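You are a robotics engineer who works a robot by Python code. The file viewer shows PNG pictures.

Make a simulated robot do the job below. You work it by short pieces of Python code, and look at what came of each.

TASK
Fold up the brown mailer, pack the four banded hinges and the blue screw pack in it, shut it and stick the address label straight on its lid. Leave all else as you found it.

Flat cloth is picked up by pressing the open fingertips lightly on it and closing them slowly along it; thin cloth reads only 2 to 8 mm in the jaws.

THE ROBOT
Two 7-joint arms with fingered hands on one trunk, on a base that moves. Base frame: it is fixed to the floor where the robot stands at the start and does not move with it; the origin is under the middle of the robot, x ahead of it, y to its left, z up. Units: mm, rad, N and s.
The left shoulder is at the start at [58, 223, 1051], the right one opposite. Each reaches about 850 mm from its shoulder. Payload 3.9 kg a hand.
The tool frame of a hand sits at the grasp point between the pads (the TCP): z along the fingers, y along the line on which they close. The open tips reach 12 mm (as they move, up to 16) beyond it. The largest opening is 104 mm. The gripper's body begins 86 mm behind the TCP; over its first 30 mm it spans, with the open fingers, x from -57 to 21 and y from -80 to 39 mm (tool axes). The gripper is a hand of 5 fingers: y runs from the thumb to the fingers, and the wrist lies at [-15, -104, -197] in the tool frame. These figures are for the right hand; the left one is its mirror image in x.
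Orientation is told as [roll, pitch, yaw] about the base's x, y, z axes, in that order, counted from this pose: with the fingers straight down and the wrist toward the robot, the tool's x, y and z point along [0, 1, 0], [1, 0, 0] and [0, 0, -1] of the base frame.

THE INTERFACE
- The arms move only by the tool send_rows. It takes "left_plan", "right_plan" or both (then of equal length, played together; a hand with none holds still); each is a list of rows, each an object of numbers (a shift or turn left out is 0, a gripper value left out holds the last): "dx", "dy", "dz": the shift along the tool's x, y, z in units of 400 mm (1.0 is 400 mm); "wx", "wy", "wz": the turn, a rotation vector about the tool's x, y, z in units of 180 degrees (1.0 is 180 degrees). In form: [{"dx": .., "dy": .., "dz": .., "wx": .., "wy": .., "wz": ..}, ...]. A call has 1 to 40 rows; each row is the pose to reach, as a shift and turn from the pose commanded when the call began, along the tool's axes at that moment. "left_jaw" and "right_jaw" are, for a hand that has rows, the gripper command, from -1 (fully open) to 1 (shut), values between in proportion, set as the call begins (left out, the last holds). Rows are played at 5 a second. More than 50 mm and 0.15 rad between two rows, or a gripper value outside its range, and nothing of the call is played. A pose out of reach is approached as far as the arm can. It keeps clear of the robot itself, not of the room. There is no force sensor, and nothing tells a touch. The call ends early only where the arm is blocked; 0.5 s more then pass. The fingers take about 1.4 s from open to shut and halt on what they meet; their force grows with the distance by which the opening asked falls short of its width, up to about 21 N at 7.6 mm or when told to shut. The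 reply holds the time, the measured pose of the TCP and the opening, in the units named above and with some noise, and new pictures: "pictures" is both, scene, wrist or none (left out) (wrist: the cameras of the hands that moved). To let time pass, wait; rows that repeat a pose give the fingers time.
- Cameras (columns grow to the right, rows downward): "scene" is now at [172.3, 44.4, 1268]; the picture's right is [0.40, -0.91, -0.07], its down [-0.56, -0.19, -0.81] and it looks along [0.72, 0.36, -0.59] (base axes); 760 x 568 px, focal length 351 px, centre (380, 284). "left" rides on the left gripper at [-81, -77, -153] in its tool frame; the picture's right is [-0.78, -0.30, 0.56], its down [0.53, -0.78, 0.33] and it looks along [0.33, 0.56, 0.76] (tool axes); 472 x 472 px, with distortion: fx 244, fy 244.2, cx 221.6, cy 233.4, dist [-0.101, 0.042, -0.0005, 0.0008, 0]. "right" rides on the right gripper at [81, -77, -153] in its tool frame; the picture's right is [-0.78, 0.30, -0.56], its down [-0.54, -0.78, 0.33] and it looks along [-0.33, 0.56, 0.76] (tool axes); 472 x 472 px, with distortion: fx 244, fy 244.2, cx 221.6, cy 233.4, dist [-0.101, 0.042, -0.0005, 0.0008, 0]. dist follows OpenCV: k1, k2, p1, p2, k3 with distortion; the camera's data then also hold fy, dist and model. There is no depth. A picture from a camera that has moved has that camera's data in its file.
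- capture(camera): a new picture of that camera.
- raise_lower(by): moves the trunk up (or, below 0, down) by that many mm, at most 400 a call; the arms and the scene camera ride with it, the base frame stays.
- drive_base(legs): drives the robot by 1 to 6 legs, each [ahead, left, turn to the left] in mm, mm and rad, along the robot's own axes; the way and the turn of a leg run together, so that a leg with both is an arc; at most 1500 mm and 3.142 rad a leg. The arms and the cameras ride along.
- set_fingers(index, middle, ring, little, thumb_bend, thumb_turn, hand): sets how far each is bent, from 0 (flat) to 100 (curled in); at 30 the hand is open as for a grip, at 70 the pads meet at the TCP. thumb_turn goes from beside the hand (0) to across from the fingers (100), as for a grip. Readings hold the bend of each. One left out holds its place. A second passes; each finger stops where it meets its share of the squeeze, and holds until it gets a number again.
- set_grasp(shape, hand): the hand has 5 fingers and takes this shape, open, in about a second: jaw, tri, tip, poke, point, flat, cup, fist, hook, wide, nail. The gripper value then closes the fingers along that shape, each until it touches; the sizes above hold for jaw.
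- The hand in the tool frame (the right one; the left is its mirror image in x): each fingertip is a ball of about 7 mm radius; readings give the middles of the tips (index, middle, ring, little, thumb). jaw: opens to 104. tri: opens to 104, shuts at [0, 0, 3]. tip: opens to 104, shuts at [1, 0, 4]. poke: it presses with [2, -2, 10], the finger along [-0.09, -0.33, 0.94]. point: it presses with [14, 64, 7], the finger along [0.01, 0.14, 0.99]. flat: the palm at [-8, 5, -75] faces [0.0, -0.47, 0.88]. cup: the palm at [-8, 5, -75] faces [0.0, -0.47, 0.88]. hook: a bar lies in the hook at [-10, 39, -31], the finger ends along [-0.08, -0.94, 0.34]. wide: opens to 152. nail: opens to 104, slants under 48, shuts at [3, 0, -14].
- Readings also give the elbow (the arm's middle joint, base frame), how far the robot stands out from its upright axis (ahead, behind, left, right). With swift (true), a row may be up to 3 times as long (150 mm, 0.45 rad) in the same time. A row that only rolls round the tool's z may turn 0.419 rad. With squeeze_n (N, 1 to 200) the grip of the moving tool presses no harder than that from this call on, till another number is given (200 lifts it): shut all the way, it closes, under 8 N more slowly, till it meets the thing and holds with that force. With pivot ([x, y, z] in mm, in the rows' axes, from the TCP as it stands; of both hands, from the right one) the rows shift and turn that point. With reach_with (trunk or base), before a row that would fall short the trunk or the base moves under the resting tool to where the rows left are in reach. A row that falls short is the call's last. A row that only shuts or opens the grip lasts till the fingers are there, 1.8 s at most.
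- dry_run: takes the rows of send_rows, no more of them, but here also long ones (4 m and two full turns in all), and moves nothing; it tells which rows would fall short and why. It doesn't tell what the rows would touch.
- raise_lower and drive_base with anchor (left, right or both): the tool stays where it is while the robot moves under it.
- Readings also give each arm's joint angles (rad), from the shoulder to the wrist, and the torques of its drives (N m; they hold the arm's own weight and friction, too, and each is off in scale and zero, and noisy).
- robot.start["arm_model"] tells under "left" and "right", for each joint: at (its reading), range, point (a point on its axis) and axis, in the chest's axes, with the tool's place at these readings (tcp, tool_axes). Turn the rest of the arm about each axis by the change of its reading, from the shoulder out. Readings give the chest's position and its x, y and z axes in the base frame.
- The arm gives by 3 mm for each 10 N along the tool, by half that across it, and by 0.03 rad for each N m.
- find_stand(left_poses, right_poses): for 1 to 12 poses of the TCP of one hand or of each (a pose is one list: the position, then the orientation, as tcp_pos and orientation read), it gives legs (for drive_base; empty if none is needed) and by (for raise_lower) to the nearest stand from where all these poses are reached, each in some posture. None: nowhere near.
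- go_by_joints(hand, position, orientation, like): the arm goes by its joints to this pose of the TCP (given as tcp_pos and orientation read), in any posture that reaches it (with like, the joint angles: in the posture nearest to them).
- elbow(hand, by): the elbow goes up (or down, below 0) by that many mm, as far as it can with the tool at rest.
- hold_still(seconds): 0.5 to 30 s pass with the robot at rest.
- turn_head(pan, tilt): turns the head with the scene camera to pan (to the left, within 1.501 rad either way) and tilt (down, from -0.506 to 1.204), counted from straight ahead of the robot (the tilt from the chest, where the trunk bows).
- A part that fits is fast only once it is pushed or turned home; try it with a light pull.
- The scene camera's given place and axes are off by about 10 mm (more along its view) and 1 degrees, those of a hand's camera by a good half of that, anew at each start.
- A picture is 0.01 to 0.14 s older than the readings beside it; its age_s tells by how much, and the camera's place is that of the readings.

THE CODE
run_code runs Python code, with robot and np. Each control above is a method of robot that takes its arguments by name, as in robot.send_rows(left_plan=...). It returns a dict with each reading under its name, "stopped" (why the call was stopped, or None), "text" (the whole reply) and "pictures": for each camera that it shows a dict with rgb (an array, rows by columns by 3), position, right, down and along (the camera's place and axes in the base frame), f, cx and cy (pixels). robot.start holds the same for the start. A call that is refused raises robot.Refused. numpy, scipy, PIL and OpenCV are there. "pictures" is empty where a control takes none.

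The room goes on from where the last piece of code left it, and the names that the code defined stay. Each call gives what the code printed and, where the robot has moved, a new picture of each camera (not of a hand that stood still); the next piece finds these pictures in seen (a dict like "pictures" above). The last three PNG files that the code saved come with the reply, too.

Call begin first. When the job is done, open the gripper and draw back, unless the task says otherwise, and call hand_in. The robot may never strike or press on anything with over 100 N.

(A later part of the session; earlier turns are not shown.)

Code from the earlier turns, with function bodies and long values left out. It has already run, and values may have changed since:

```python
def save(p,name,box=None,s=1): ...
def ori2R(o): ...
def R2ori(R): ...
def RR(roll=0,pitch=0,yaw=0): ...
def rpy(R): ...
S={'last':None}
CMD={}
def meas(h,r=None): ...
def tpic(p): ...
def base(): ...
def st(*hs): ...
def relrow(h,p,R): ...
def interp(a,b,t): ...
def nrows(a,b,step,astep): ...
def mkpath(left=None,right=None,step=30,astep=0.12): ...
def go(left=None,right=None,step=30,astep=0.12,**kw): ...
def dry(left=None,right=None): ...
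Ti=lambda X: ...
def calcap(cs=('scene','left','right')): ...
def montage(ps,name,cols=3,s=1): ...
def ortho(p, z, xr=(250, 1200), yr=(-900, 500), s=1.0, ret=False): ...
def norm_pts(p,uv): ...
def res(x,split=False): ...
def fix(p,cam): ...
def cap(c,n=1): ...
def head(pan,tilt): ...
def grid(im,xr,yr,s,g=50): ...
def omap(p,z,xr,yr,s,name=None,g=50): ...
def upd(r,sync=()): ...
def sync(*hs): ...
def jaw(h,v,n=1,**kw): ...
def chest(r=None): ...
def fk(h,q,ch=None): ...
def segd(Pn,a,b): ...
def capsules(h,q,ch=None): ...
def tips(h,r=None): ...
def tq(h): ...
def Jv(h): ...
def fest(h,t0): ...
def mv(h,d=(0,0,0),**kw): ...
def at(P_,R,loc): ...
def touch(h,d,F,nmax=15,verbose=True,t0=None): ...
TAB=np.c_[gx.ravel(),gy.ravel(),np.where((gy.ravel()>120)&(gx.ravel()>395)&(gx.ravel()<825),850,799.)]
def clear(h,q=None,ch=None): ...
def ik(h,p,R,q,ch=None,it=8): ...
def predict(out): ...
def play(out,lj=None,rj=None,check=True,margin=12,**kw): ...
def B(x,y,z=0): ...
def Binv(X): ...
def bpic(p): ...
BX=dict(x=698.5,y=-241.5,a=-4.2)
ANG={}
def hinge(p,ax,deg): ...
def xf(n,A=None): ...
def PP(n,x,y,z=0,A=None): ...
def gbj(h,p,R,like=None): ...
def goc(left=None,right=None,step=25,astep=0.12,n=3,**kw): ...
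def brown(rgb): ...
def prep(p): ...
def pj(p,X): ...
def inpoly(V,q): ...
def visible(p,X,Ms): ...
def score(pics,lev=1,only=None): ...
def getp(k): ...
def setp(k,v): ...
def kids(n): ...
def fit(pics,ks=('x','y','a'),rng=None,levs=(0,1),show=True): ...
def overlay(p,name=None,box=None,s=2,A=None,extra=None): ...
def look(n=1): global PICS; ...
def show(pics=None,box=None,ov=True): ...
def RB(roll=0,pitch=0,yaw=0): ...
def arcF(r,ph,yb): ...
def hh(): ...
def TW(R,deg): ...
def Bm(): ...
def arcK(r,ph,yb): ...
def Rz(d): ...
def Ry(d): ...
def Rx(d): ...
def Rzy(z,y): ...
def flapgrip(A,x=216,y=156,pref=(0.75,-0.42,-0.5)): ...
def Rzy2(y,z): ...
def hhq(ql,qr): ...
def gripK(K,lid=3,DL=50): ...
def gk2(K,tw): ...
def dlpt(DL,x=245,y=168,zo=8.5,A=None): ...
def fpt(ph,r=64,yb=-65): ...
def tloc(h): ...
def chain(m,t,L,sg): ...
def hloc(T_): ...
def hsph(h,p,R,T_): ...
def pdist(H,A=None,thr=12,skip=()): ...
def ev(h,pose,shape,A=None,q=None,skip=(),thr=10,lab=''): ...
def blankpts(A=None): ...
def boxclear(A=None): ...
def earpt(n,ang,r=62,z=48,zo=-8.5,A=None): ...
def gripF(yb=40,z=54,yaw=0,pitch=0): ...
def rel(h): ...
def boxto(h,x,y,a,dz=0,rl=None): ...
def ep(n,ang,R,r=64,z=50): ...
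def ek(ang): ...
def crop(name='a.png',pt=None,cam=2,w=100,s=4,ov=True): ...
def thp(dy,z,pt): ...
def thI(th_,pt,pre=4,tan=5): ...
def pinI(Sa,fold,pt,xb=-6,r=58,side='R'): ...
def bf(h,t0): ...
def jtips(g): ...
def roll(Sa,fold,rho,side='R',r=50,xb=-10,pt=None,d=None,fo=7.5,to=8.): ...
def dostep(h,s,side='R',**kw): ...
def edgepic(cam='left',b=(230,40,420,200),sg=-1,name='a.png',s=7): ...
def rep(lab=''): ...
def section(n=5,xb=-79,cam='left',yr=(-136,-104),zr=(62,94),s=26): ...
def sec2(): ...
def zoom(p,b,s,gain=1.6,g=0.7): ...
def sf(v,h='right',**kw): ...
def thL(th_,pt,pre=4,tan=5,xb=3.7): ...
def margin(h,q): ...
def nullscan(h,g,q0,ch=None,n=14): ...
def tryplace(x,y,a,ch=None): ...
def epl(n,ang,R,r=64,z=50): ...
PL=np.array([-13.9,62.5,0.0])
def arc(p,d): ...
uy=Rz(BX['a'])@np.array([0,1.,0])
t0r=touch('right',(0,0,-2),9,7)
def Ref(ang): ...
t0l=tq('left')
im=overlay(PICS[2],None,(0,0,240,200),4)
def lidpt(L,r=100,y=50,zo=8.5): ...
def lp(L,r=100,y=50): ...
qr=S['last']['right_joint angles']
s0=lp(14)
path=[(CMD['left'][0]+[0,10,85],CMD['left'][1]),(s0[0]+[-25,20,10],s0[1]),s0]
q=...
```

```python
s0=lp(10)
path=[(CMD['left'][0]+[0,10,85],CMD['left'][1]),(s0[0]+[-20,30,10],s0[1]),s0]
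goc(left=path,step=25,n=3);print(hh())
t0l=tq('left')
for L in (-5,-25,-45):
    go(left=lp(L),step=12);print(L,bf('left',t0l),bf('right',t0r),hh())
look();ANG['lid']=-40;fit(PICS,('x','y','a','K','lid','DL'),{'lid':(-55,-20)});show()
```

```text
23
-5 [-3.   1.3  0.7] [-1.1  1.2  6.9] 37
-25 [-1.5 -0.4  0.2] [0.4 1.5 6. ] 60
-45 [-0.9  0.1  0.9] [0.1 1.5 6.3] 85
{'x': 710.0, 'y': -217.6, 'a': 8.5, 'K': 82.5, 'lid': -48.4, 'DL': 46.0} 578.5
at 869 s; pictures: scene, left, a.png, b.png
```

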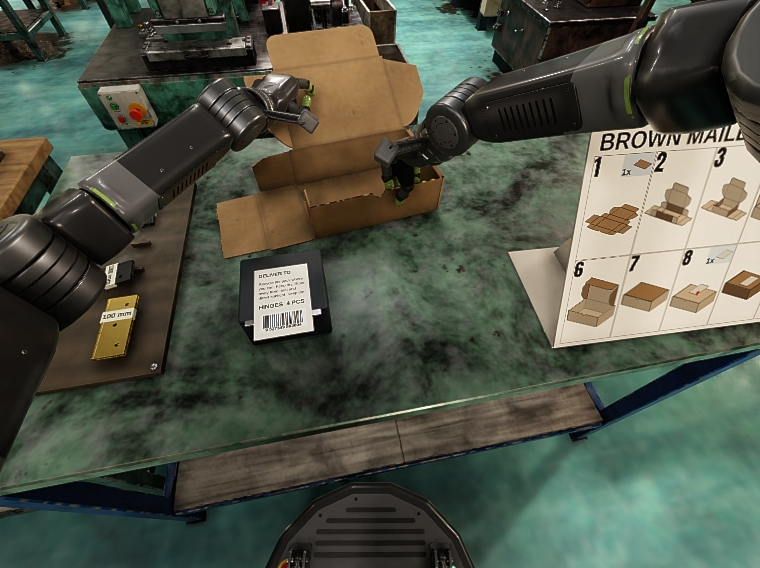

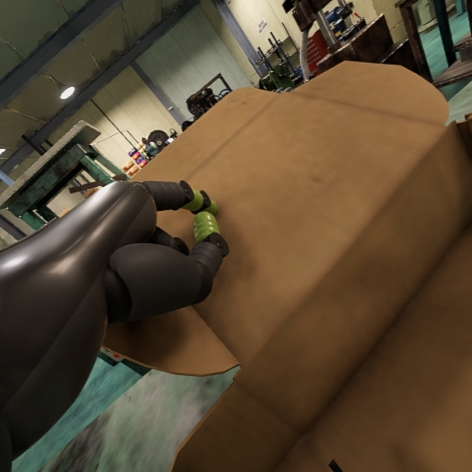

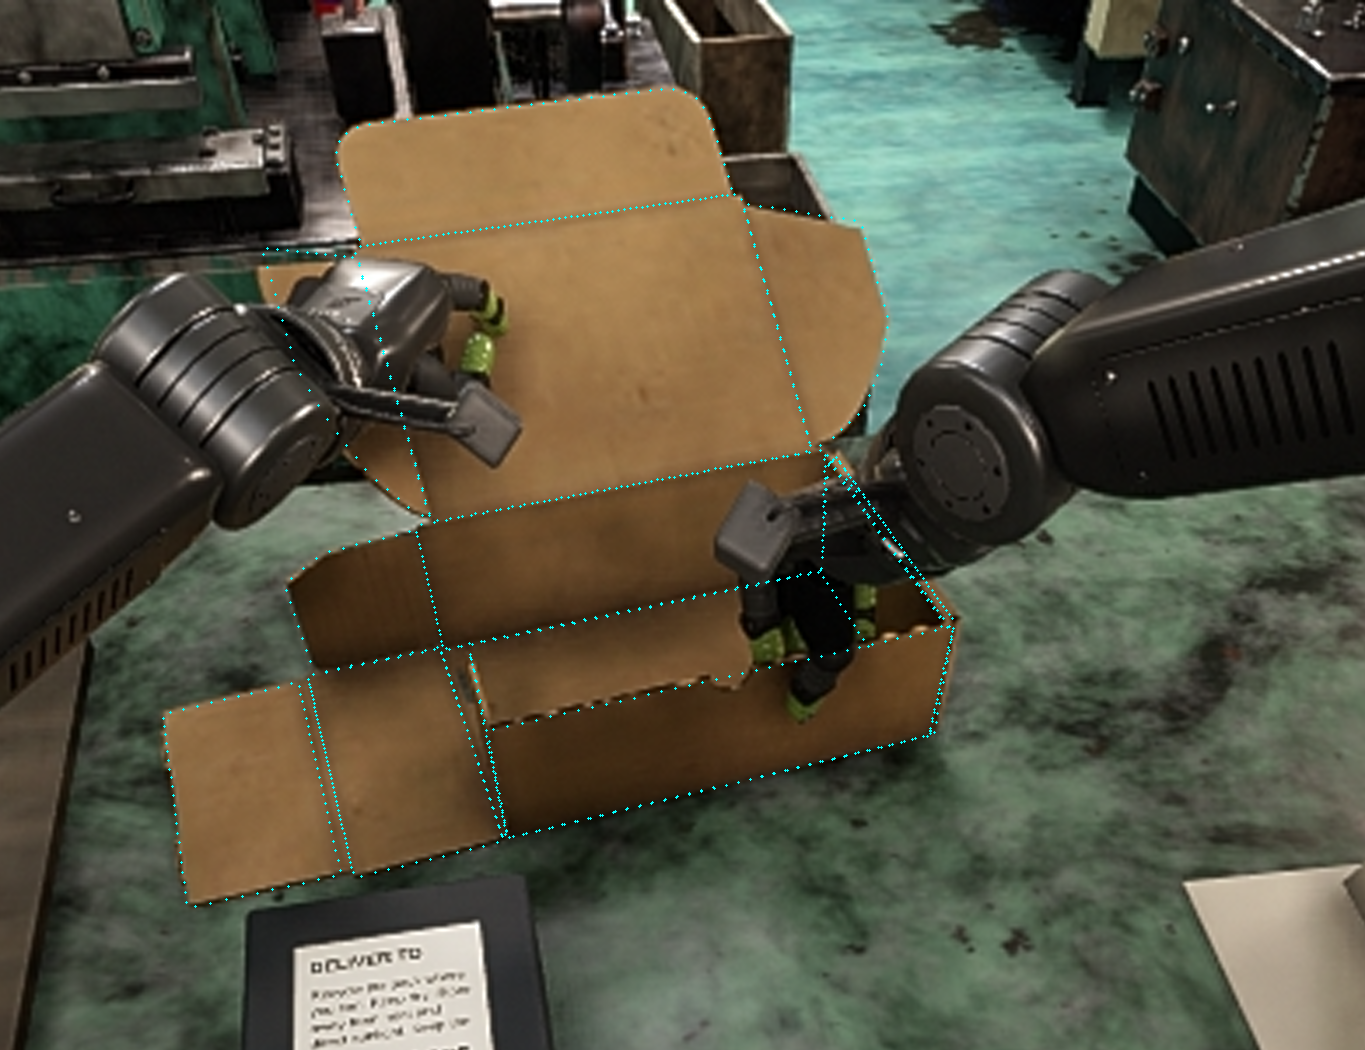

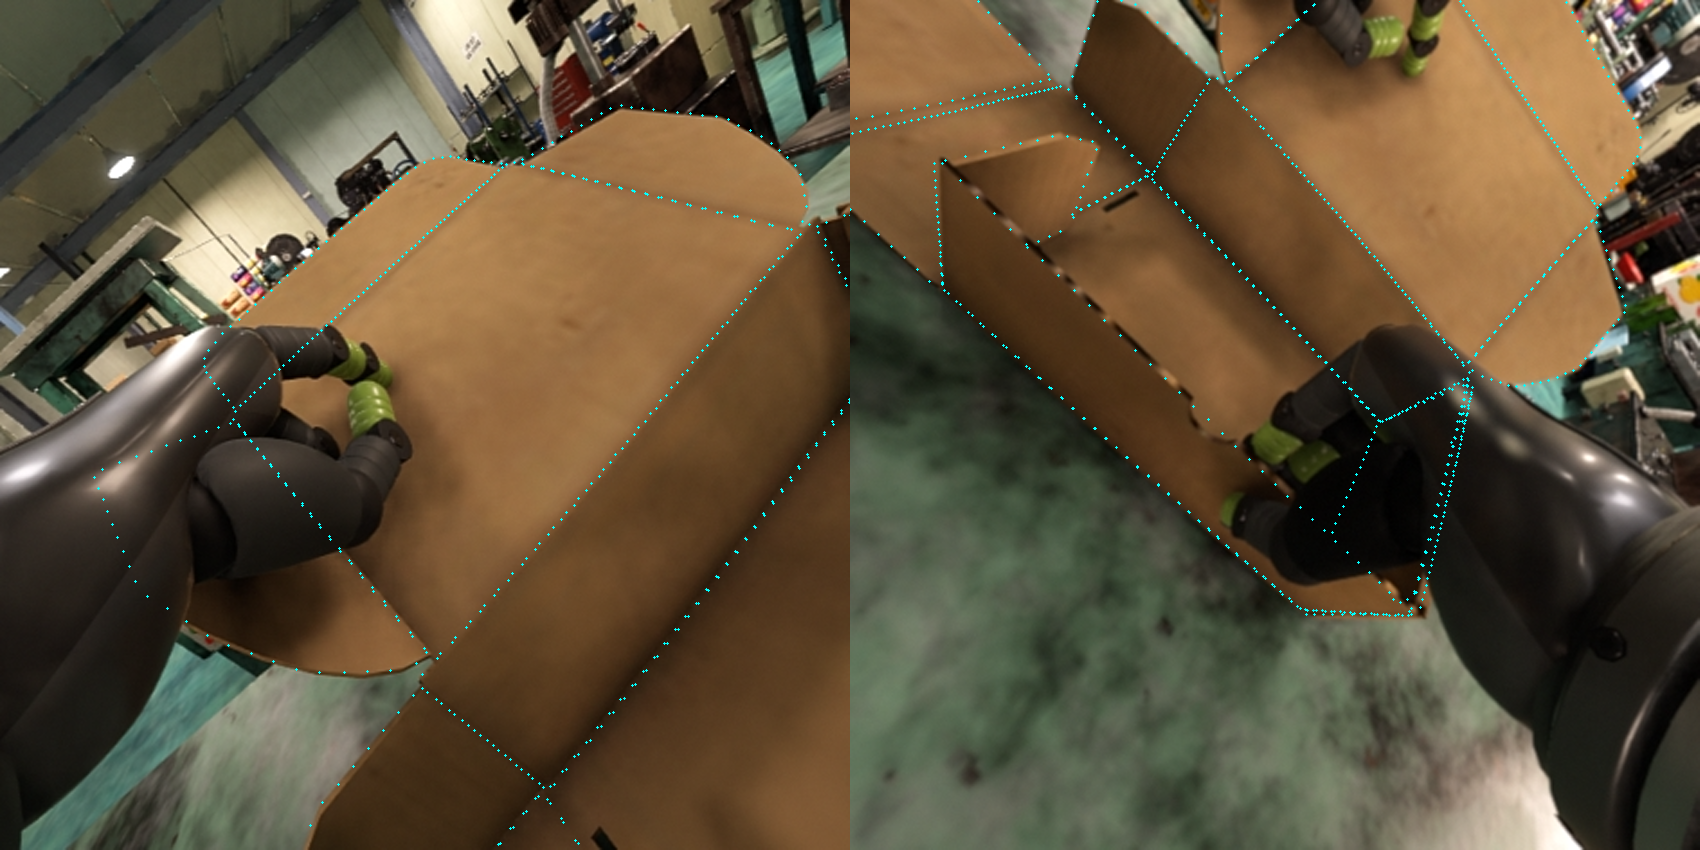

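```python
ANG['DL']=38
go(left=lp(-55),step=10)
go(left=[lp(L) for L in (-45,-30,-15,-2)],step=12)
look();fit(PICS,('x','y','a','K','lid','DL','tuck'),{'lid':(-50,-5)});show()
print([Binv(PP('DL',x,y)).round() for x,y in ((163,126),(178,152),(200,170),(228,184),(291,184))])
```

```text
{'x': 711.8, 'y': -218.3, 'a': 8.7, 'K': 81.4, 'lid': -28.5, 'DL': 42.0, 'tuck': -6.0} 568.0
[array([ 89., 123.,  86.]), array([ 84., 142., 108.]), array([ 88., 156., 133.]), array([ 97., 166., 161.]), array([135., 166., 211.])]
at 873 s; pictures: scene, left, a.png, b.png
```

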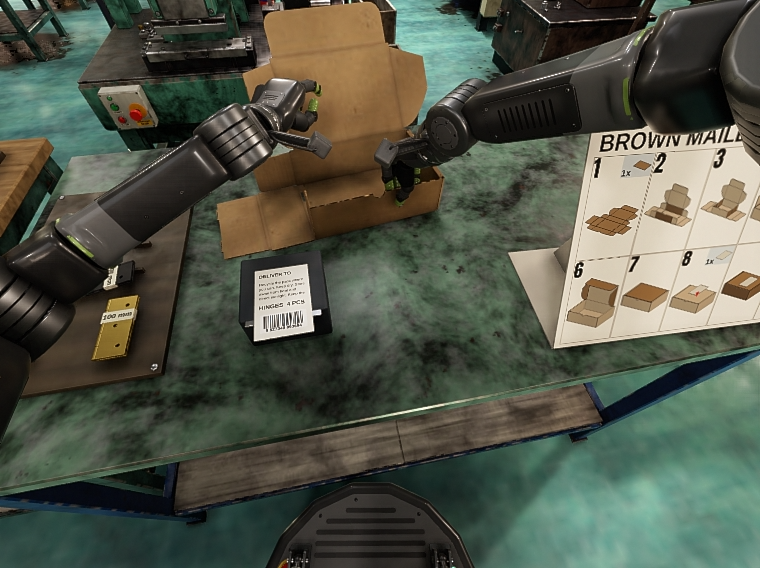

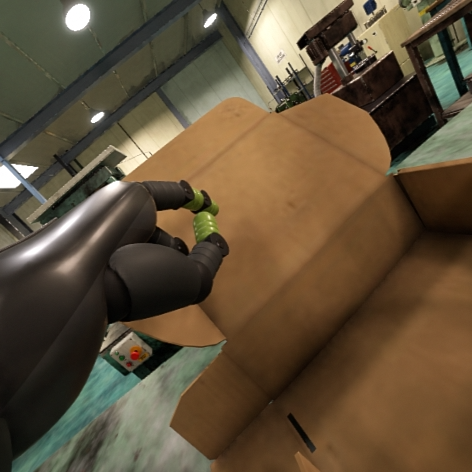

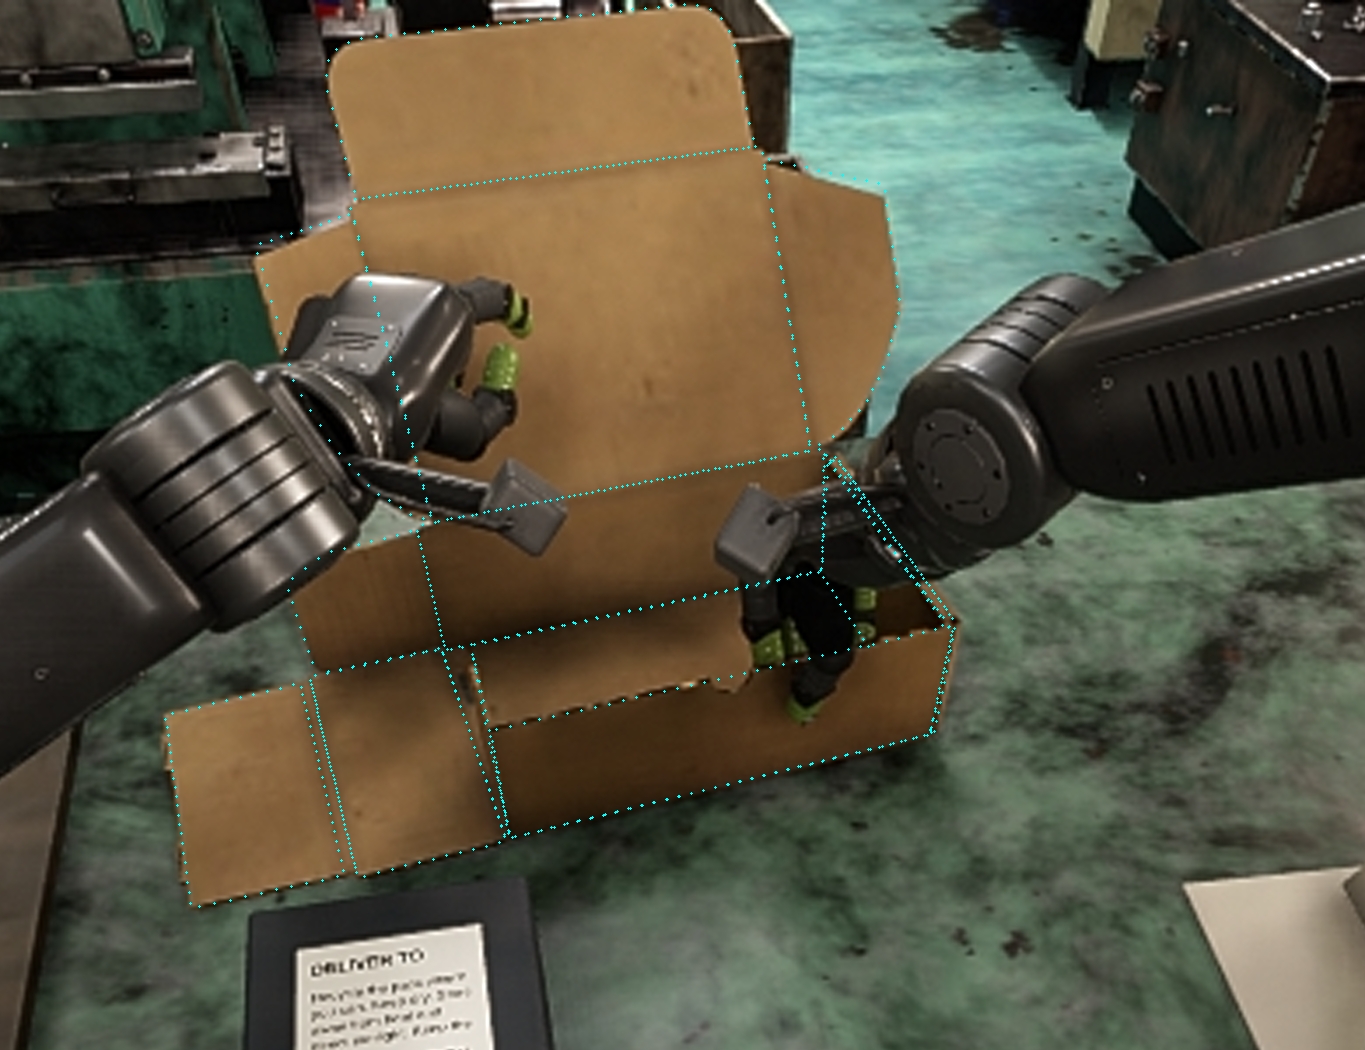

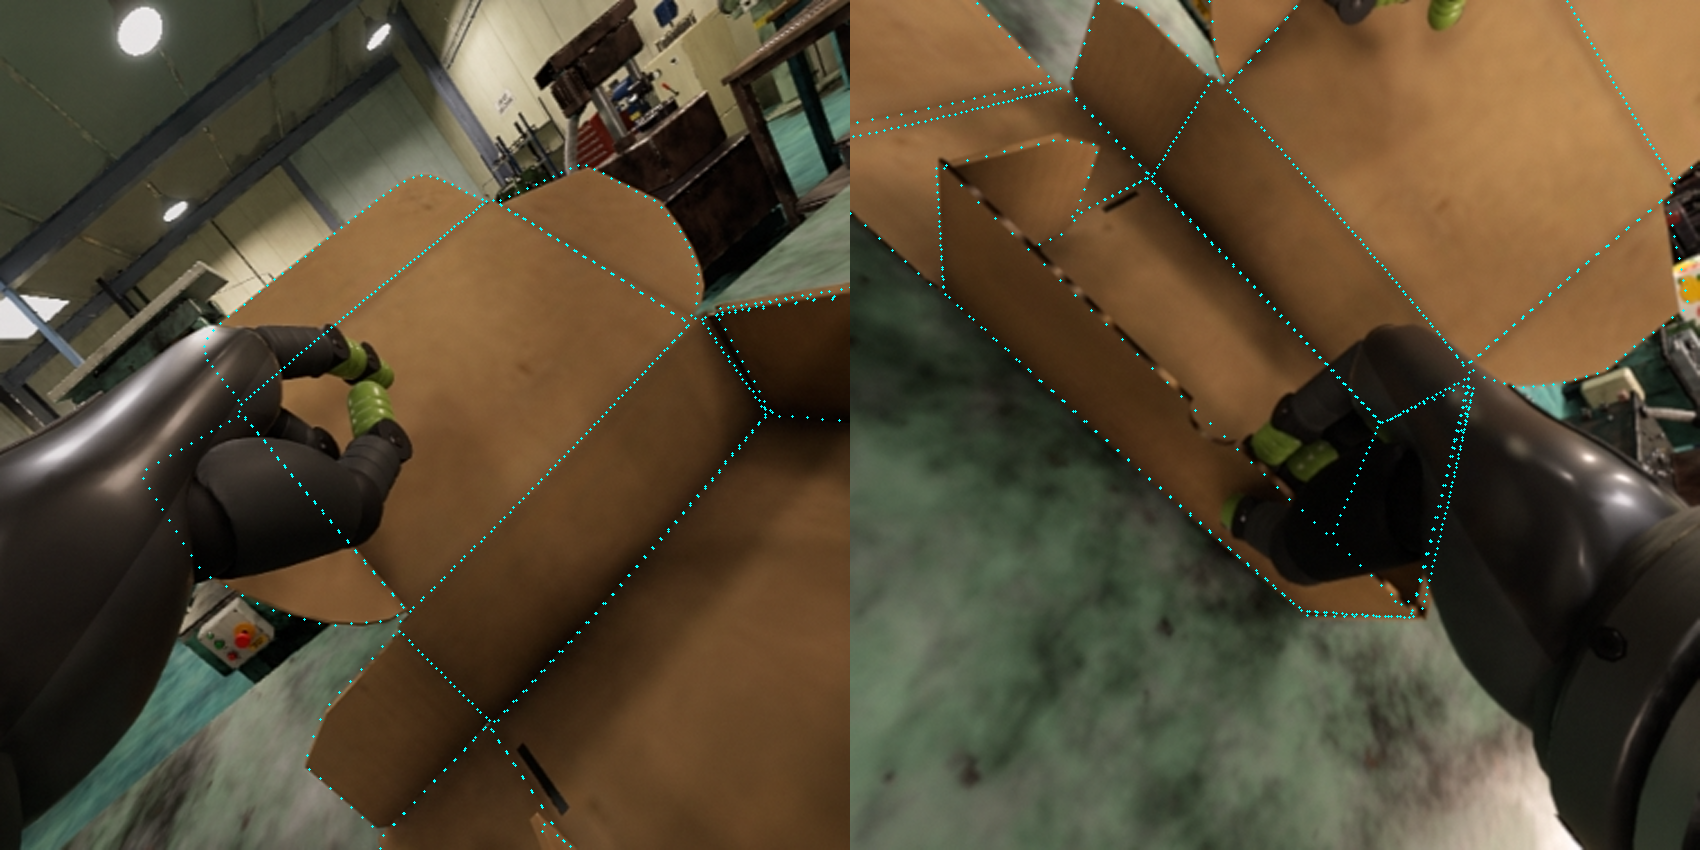

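```python
go(left=[lp(L) for L in (-20,-40,-55,-66)],step=12)
go(left=[lp(L) for L in (-50,-30,-12)],step=12)
look();fit(PICS,('x','y','a','K','lid','DL','tuck'),{'lid':(-55,-20)})
print([Binv(PP('DL',x,y)).round() for x,y in ((163,126),(178,152),(200,170),(228,184),(291,184))])
def ekl(ang): return epl('eKL',ang,RB(0,-20,np.interp(ang,[60,130],[-60,-72])),65,48)
s0=ekl(-10)
path=[(B(10,110,150),RB(0,-28,-40)),(B(40,250,90),s0[1]),(s0[0]+uy*35+[0,0,25],s0[1]),(s0[0]+uy*25,s0[1]),s0]
q=None;qr=S['last']['right_joint angles']
for w in mkpath(left=path,step=35,astep=.3)['left']: q=ev('left',w,'point',q=q)
for ang in (10,45,90,134): q=ev('left',ekl(ang),'point',dict(ANG,eKL=ang),q,(10,),lab=str(ang))
```

```text
{'x': 711.9, 'y': -218.4, 'a': 8.7, 'K': 82.6, 'lid': -40.2, 'DL': 43.6, 'tuck': -4.5} 589.5
[array([ 89., 123.,  87.]), array([ 88., 142., 110.]), array([ 95., 155., 134.]), array([110., 165., 160.]), array([156., 165., 203.])]
 left [ 756. -116.  940.] e0.000 [ 1.4  0.6 -1.2  1.4  0.5 -0.8  0.9] [311 109  88] {}
 left [ 731. -112.  944.] e0.000 [ 1.4  0.6 -1.2  1.5  0.6 -0.8  0.8] [317 124  99] {}
 left [ 705. -108.  948.] e0.000 [ 1.4  0.7 -1.2  1.6  0.7 -0.8  0.7] [322 132 109] {}
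 left [707. -80. 936.] e0.000 [ 1.5  0.8 -1.2  1.6  0.9 -0.7  0.6] [361 130 115] {}
 left [708. -51. 924.] e0.000 [ 1.5  0.8 -1.3  1.6  1.1 -0.6  0.3] [399 124 123] {}
 left [710. -22. 912.] e0.001 [ 1.5  0.9 -1.3  1.5  1.4 -0.6  0. ] [437 117 126] {}
 left [712.   6. 900.] e0.000 [ 1.5  0.9 -1.3  1.4  1.6 -0.6 -0.3] [475 117 111] {}
 left [714.  35. 888.] e0.000 [ 1.4  0.9 -1.2  1.3  1.8 -0.7 -0.5] [513 128  89] {}
 left [735.  52. 868.] e0.000 [ 1.4  0.9 -1.2  1.2  1.9 -0.7 -0.7] [537 131  63] {}
 left [756.  70. 848.] e0.000 [ 1.4  0.8 -1.2  1.   2.  -0.8 -0.9] [561 141  38] {}
 left [758.  60. 823.] e0.000 [ 1.3  0.8 -1.2  0.9  2.  -0.8 -0.9] [556 125  19] {}
 left [764.  36. 823.] e0.000 [ 1.3  0.7 -1.2  0.9  2.  -0.7 -0.9] [535 113  31] {'eKL': (6, 0)}
10 left [741.  35. 826.] e0.000 [ 1.3  0.8 -1.2  1.1  1.9 -0.7 -0.8] [528  99  34] {'eKL': (-3, 0)}
45 left [707.  16. 831.] e0.000 [ 1.3  0.9 -1.3  1.3  1.8 -0.6 -0.6] [500  72  47] {'eKL': (0, 0)}
90 left [694. -28. 834.] e0.000 [ 1.4  0.8 -1.3  1.3  1.8 -0.6 -0.6] [467  55  61] {'eKL': (2, 0)}
134 left [720. -71. 832.] e0.001 [ 1.4  0.6 -1.2  1.1  1.9 -0.7 -0.8] [450  69  72] {'eKL': (2, 0)}
at 877 s; pictures: scene, left
```

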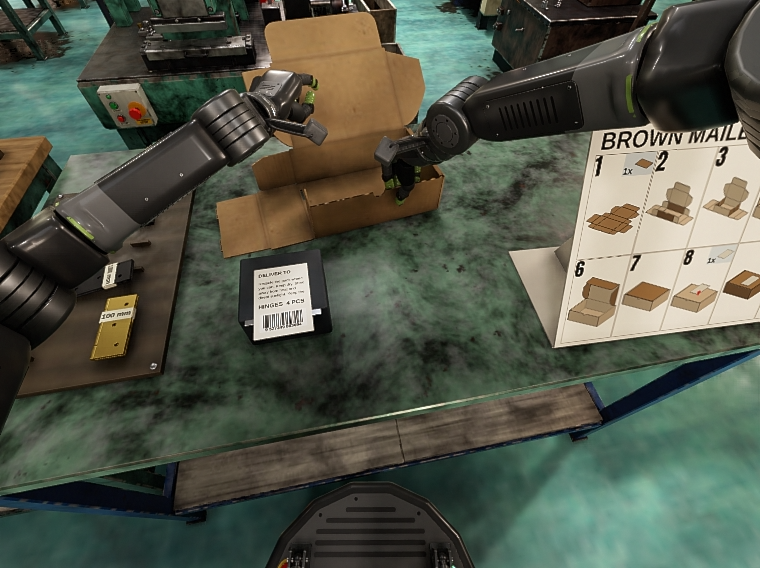

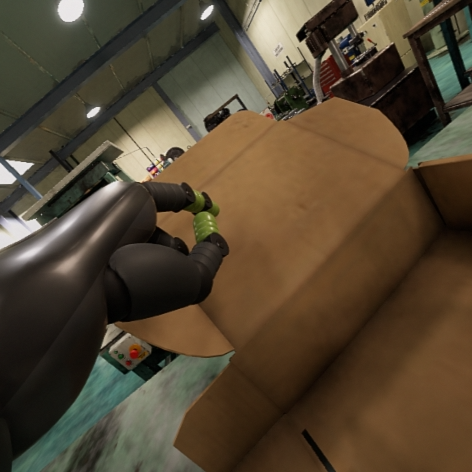

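```python
print(TAB.min(0),TAB.max(0),len(TAB), np.unique(TAB[:,2].round()))
path=[(B(10,110,150),RB(0,-28,-40)),(B(40,250,90),s0[1]),(s0[0]+uy*32+[0,0,28],s0[1]),(s0[0]+uy*10+[0,0,8],s0[1]),s0]
goc(left=path,step=22,n=3)
print(Binv(tips('left')[0]).round(1),Binv(earpt('eKL',-10,65,48)).round(1))
t0l=tq('left')
for ang in (10,35,60):
    go(left=ekl(ang),step=12);print(ang,bf('left',t0l),bf('right',t0r),clear('left'))
look();ANG['eKL']=55;fit(PICS,('x','y','a','K','lid','eKL'),{'K':(78,98),'eKL':(20,80)});show()
```

```text
[ 280. -908.  799.] [963. 410. 850.] 2800 [799. 850.]
[108.1 185.9  43.9] [107.2 185.5  46.1]
10 [ 1.  -0.7  0.2] [-0.3  1.4  6.2] [526  99  34]
35 [ 0.3 -0.4  0.6] [-0.9  0.7  6.4] [507  78  42]
60 [-1.3 -0.1  0.8] [-1.3  0.4  6.7] [482  60  51]
{'x': 710.1, 'y': -218.5, 'a': 10.1, 'K': 83.1, 'lid': -40.1, 'eKL': 57.8} 673.2
at 887 s; pictures: scene, left, a.png, b.png
```

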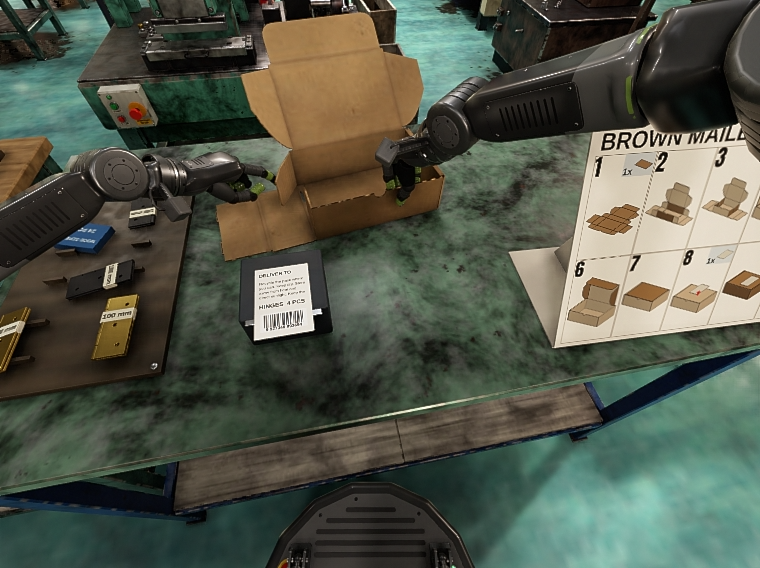

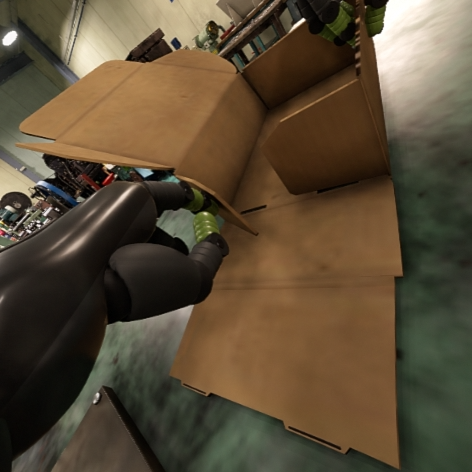

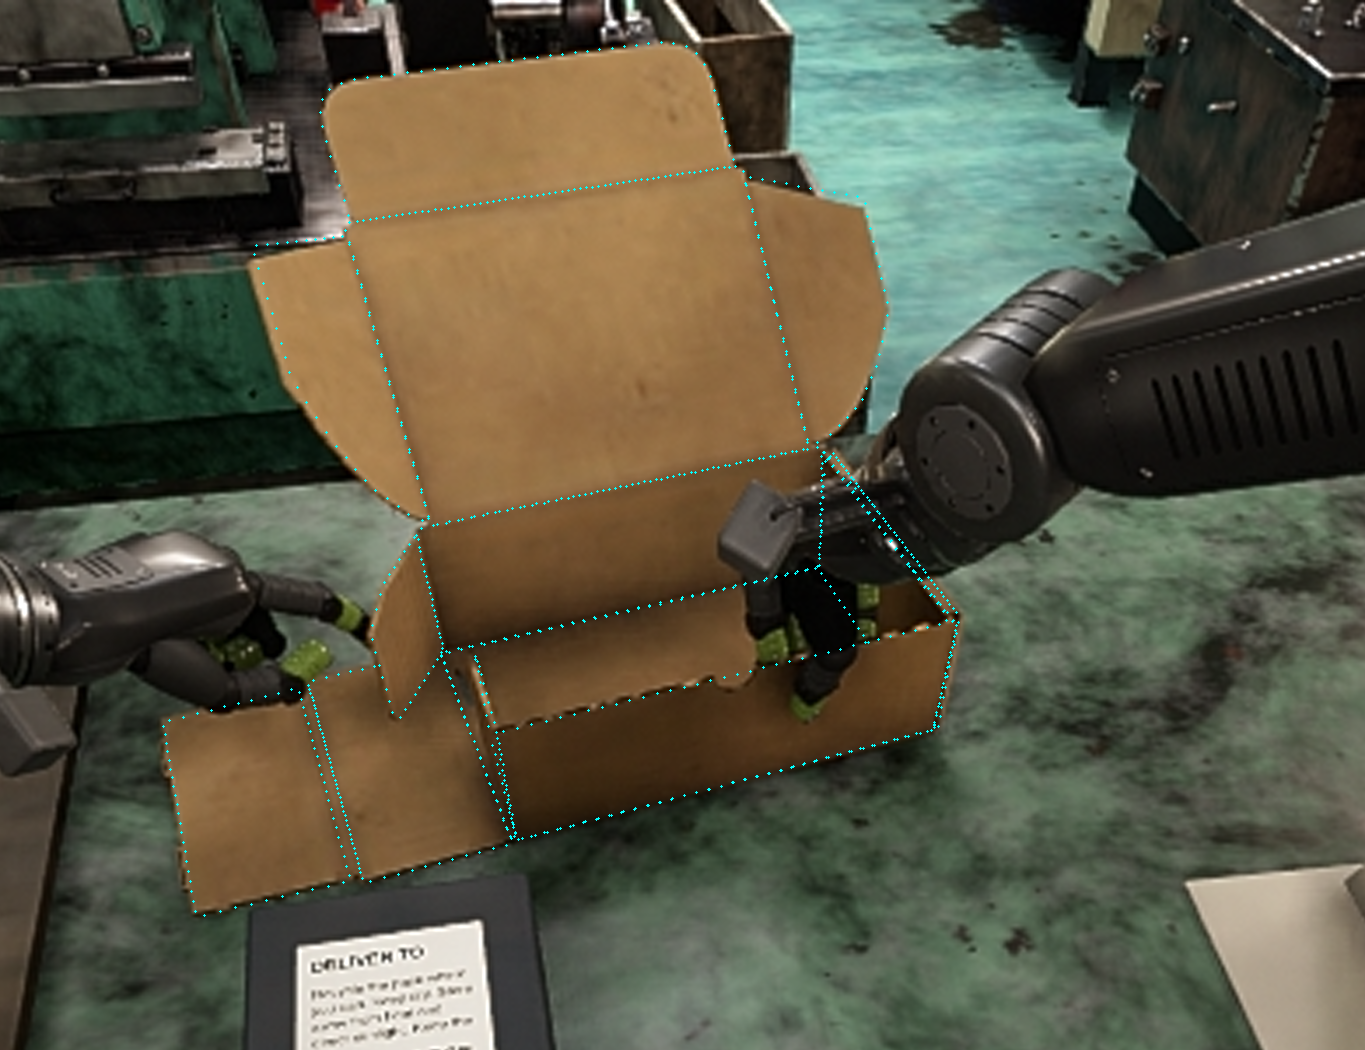

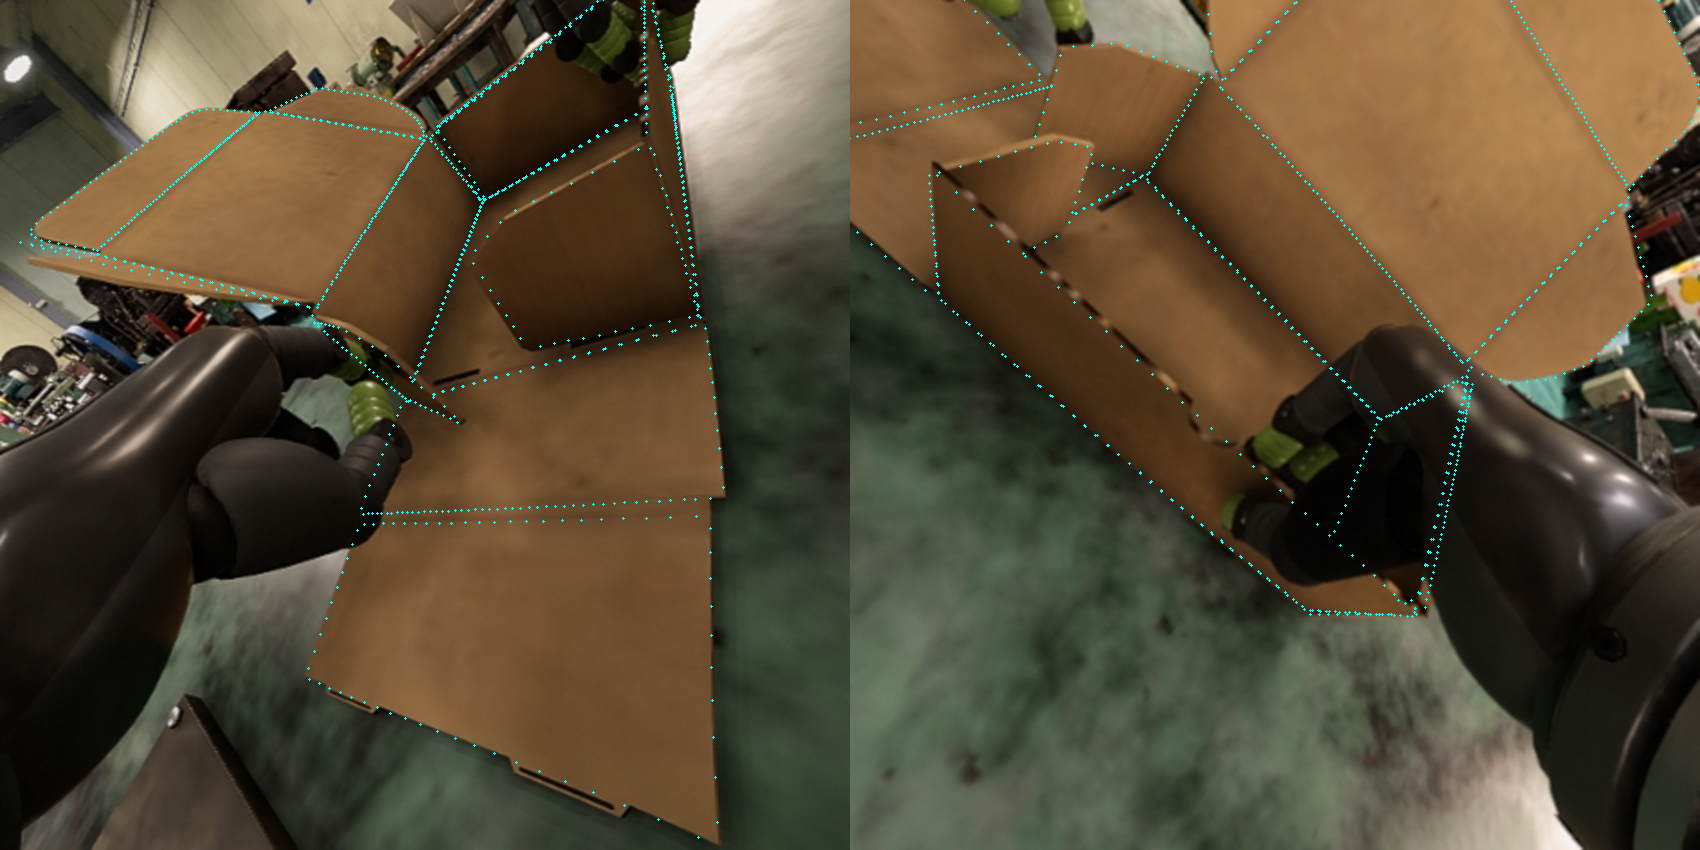

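```python
for ang in (85,105,120,135):
    go(left=ekl(ang),step=12)
look();ANG['eKL']=130;fit(PICS,('x','y','a','K','eKL','eFL'),{'eKL':(100,145)})
go(left=[ekl(a_) for a_ in (115,95,75,62)],step=12)
look();fit(PICS,('x','y','a','K','eKL','eFL','DL','lid'),{'eKL':(70,120)});show()
```

```text
{'x': 710.4, 'y': -218.2, 'a': 10.0, 'K': 82.9, 'eKL': 139.0, 'eFL': 93.6} 630.6
{'x': 710.3, 'y': -217.9, 'a': 9.9, 'K': 83.1, 'eKL': 91.6, 'eFL': 90.8, 'DL': 47.6, 'lid': -40.0} 689.9
at 894 s; pictures: scene, left, a.png, b.png
```

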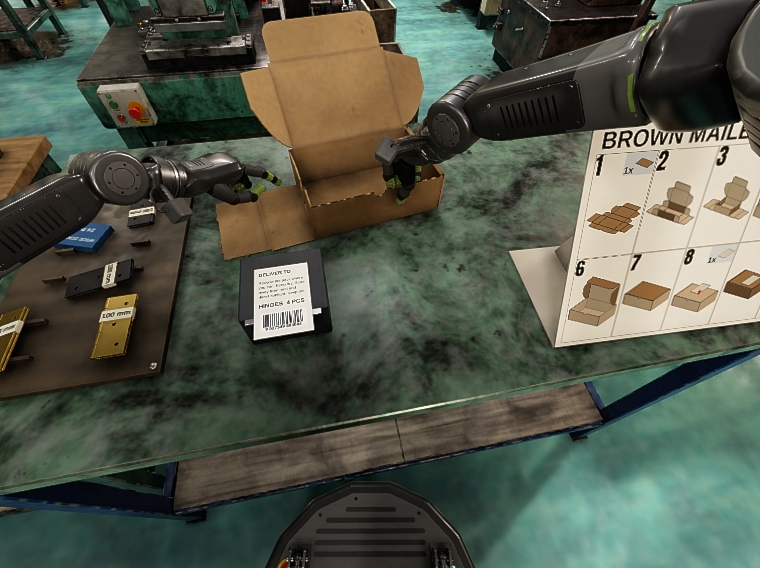

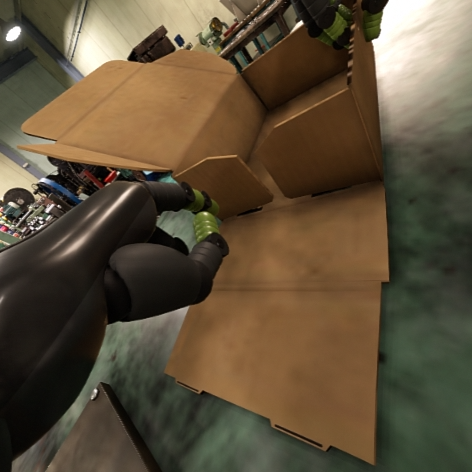

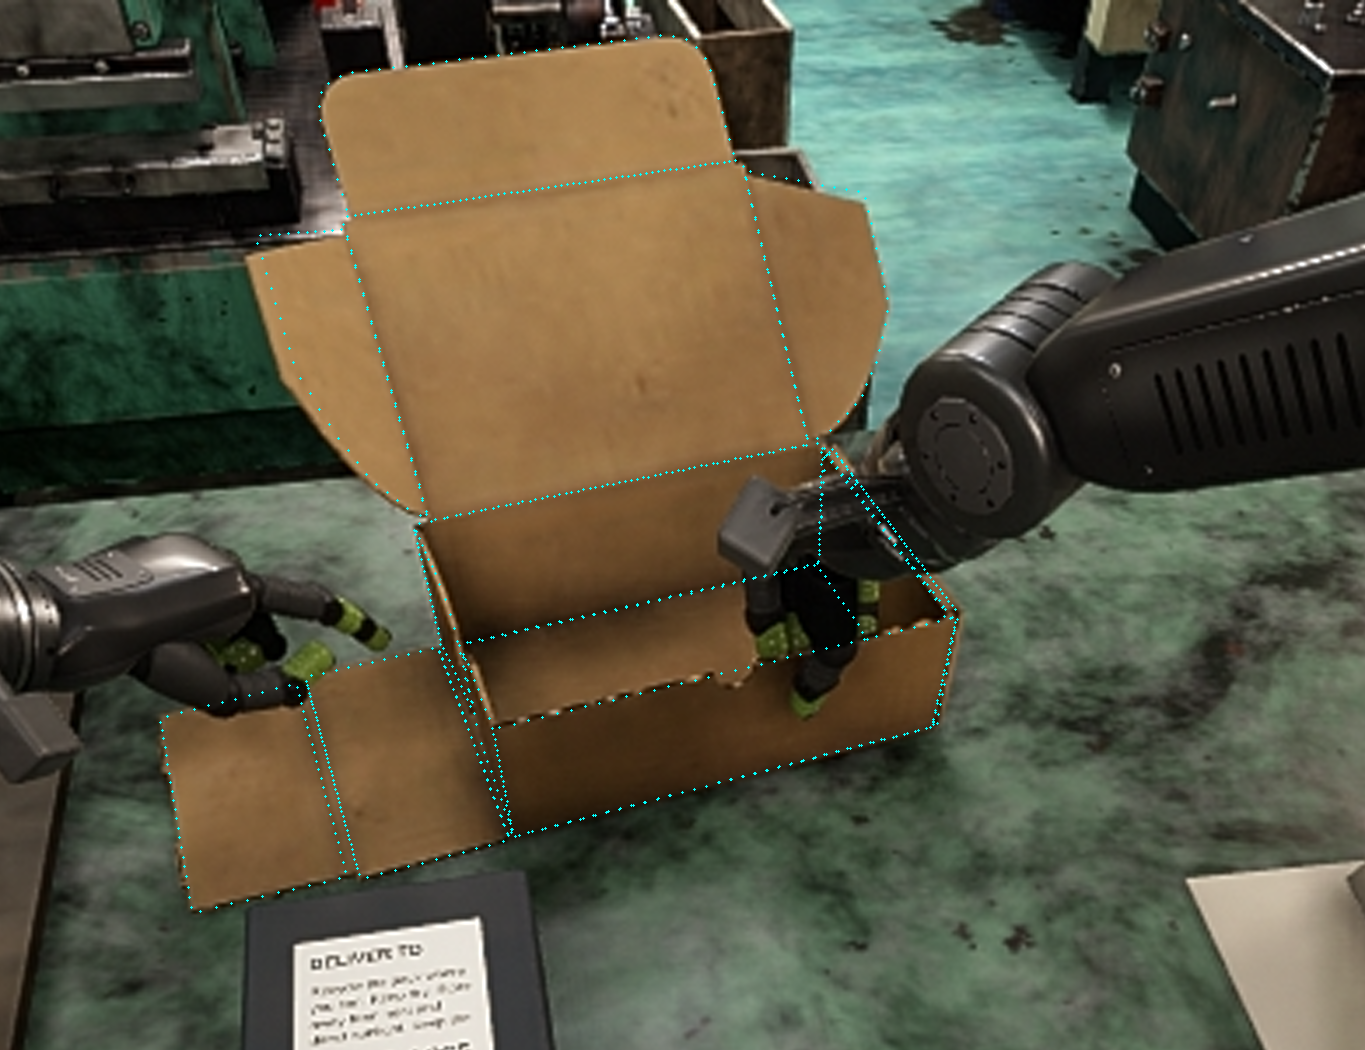

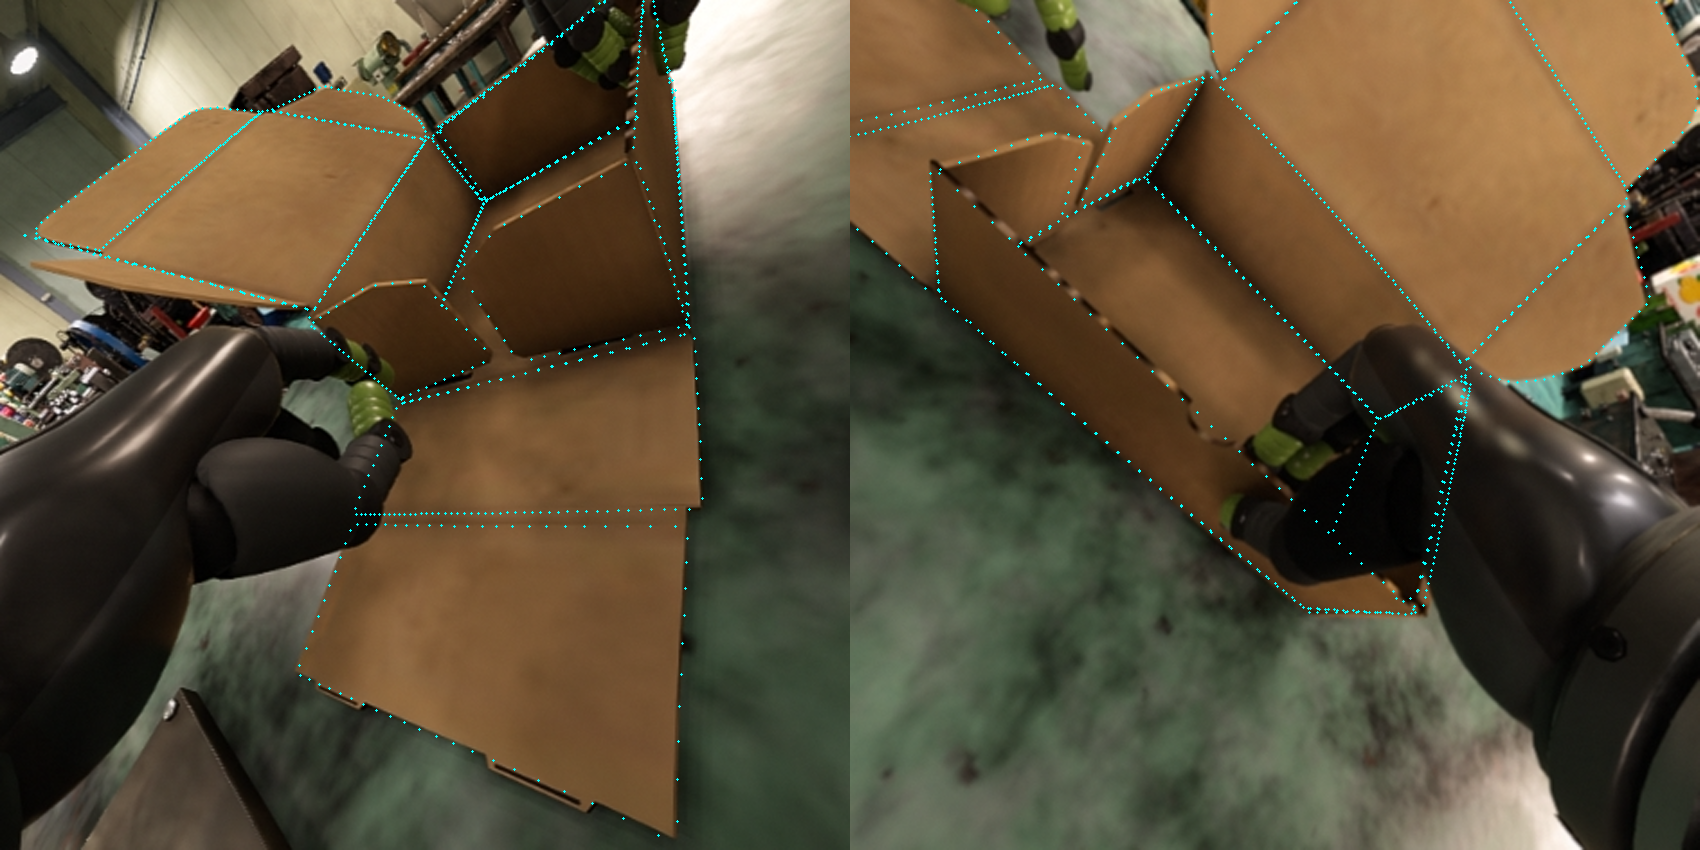

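```python
ANG['DL']=36
mv('right',(0,0,-2));print(bf('right',t0r))
goc(left=[(CMD['left'][0]+uy*25+[0,0,55],None),(B(0,270,90),RB(0,0,-88))],n=4,step=22)
upd(robot.set_grasp(shape='nail',hand='left'),('left',))
jaw('left',0.3,3)
upd(robot.set_fingers(index=100,hand='left'),('left',))
upd(robot.hold_still(seconds=1.0),())
print(tloc('left').round(1),np.array(S['last']['left_fingertips']).round(1))
THl=np.array(S['last']['left_fingertips'])[4].copy()
ux=Rz(BX['a'])@np.array([1.,0,0]);uy=Rz(BX['a'])@np.array([0,1.,0])
Rs=RB(0,0,-90)
goc(left=[at(B(0,303,50),Rs,THl),at(B(0,303,16),Rs,THl)],step=20)
print(Binv(tips('left')[4]).round(1),clear('left'))
t0l=touch('left',(0,0,-1.5),2.6,9)
print(Binv(tips('left')[4]))
look();fit(PICS,('x','y','a'))
crop('a.png',tips('left')[4],cam=1,w=110,s=5);
```

```text
[-0.4 -1.   8.9]
[[  5.6 -11.1 -49.9]
 [ -9.3  -3.8 -47.2]
 [-25.2  -7.  -54.4]
 [-36.   -7.8 -63.1]
 [  1.5 -25.7 -15. ]] [[ -5.6 -11.1 -49.9]
 [  9.3  -3.8 -47.2]
 [ 25.2  -7.  -54.4]
 [ 36.   -7.8 -63.1]
 [ -1.5 -25.7 -15. ]]
[  0.3 302.4  16.4] [530 115  29]
  [663.964  55.528 797.944] [856.2 845.6 852.7 861.3 813.4] [0.6 0.4 0.2]
  [663.964  55.528 796.444] [853.6 842.9 850.  858.7 810.8] [-0.   0.7  0.7]
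  [663.964  55.528 794.944] [851.9 841.3 848.4 857.  809.1] [0.2 0.8 0.9]
  [663.964  55.528 793.444] [851.1 840.4 847.5 856.2 808.3] [ 0.2 -0.1  0. ]
  [663.964  55.528 791.944] [850.2 839.6 846.7 855.4 807.4] [0.1 0.9 3.1]
[  0.1   300.798   8.962]
{'x': 710.3, 'y': -218.2, 'a': 10.0} 579.9
at 908 s; pictures: scene, left, a.png
```

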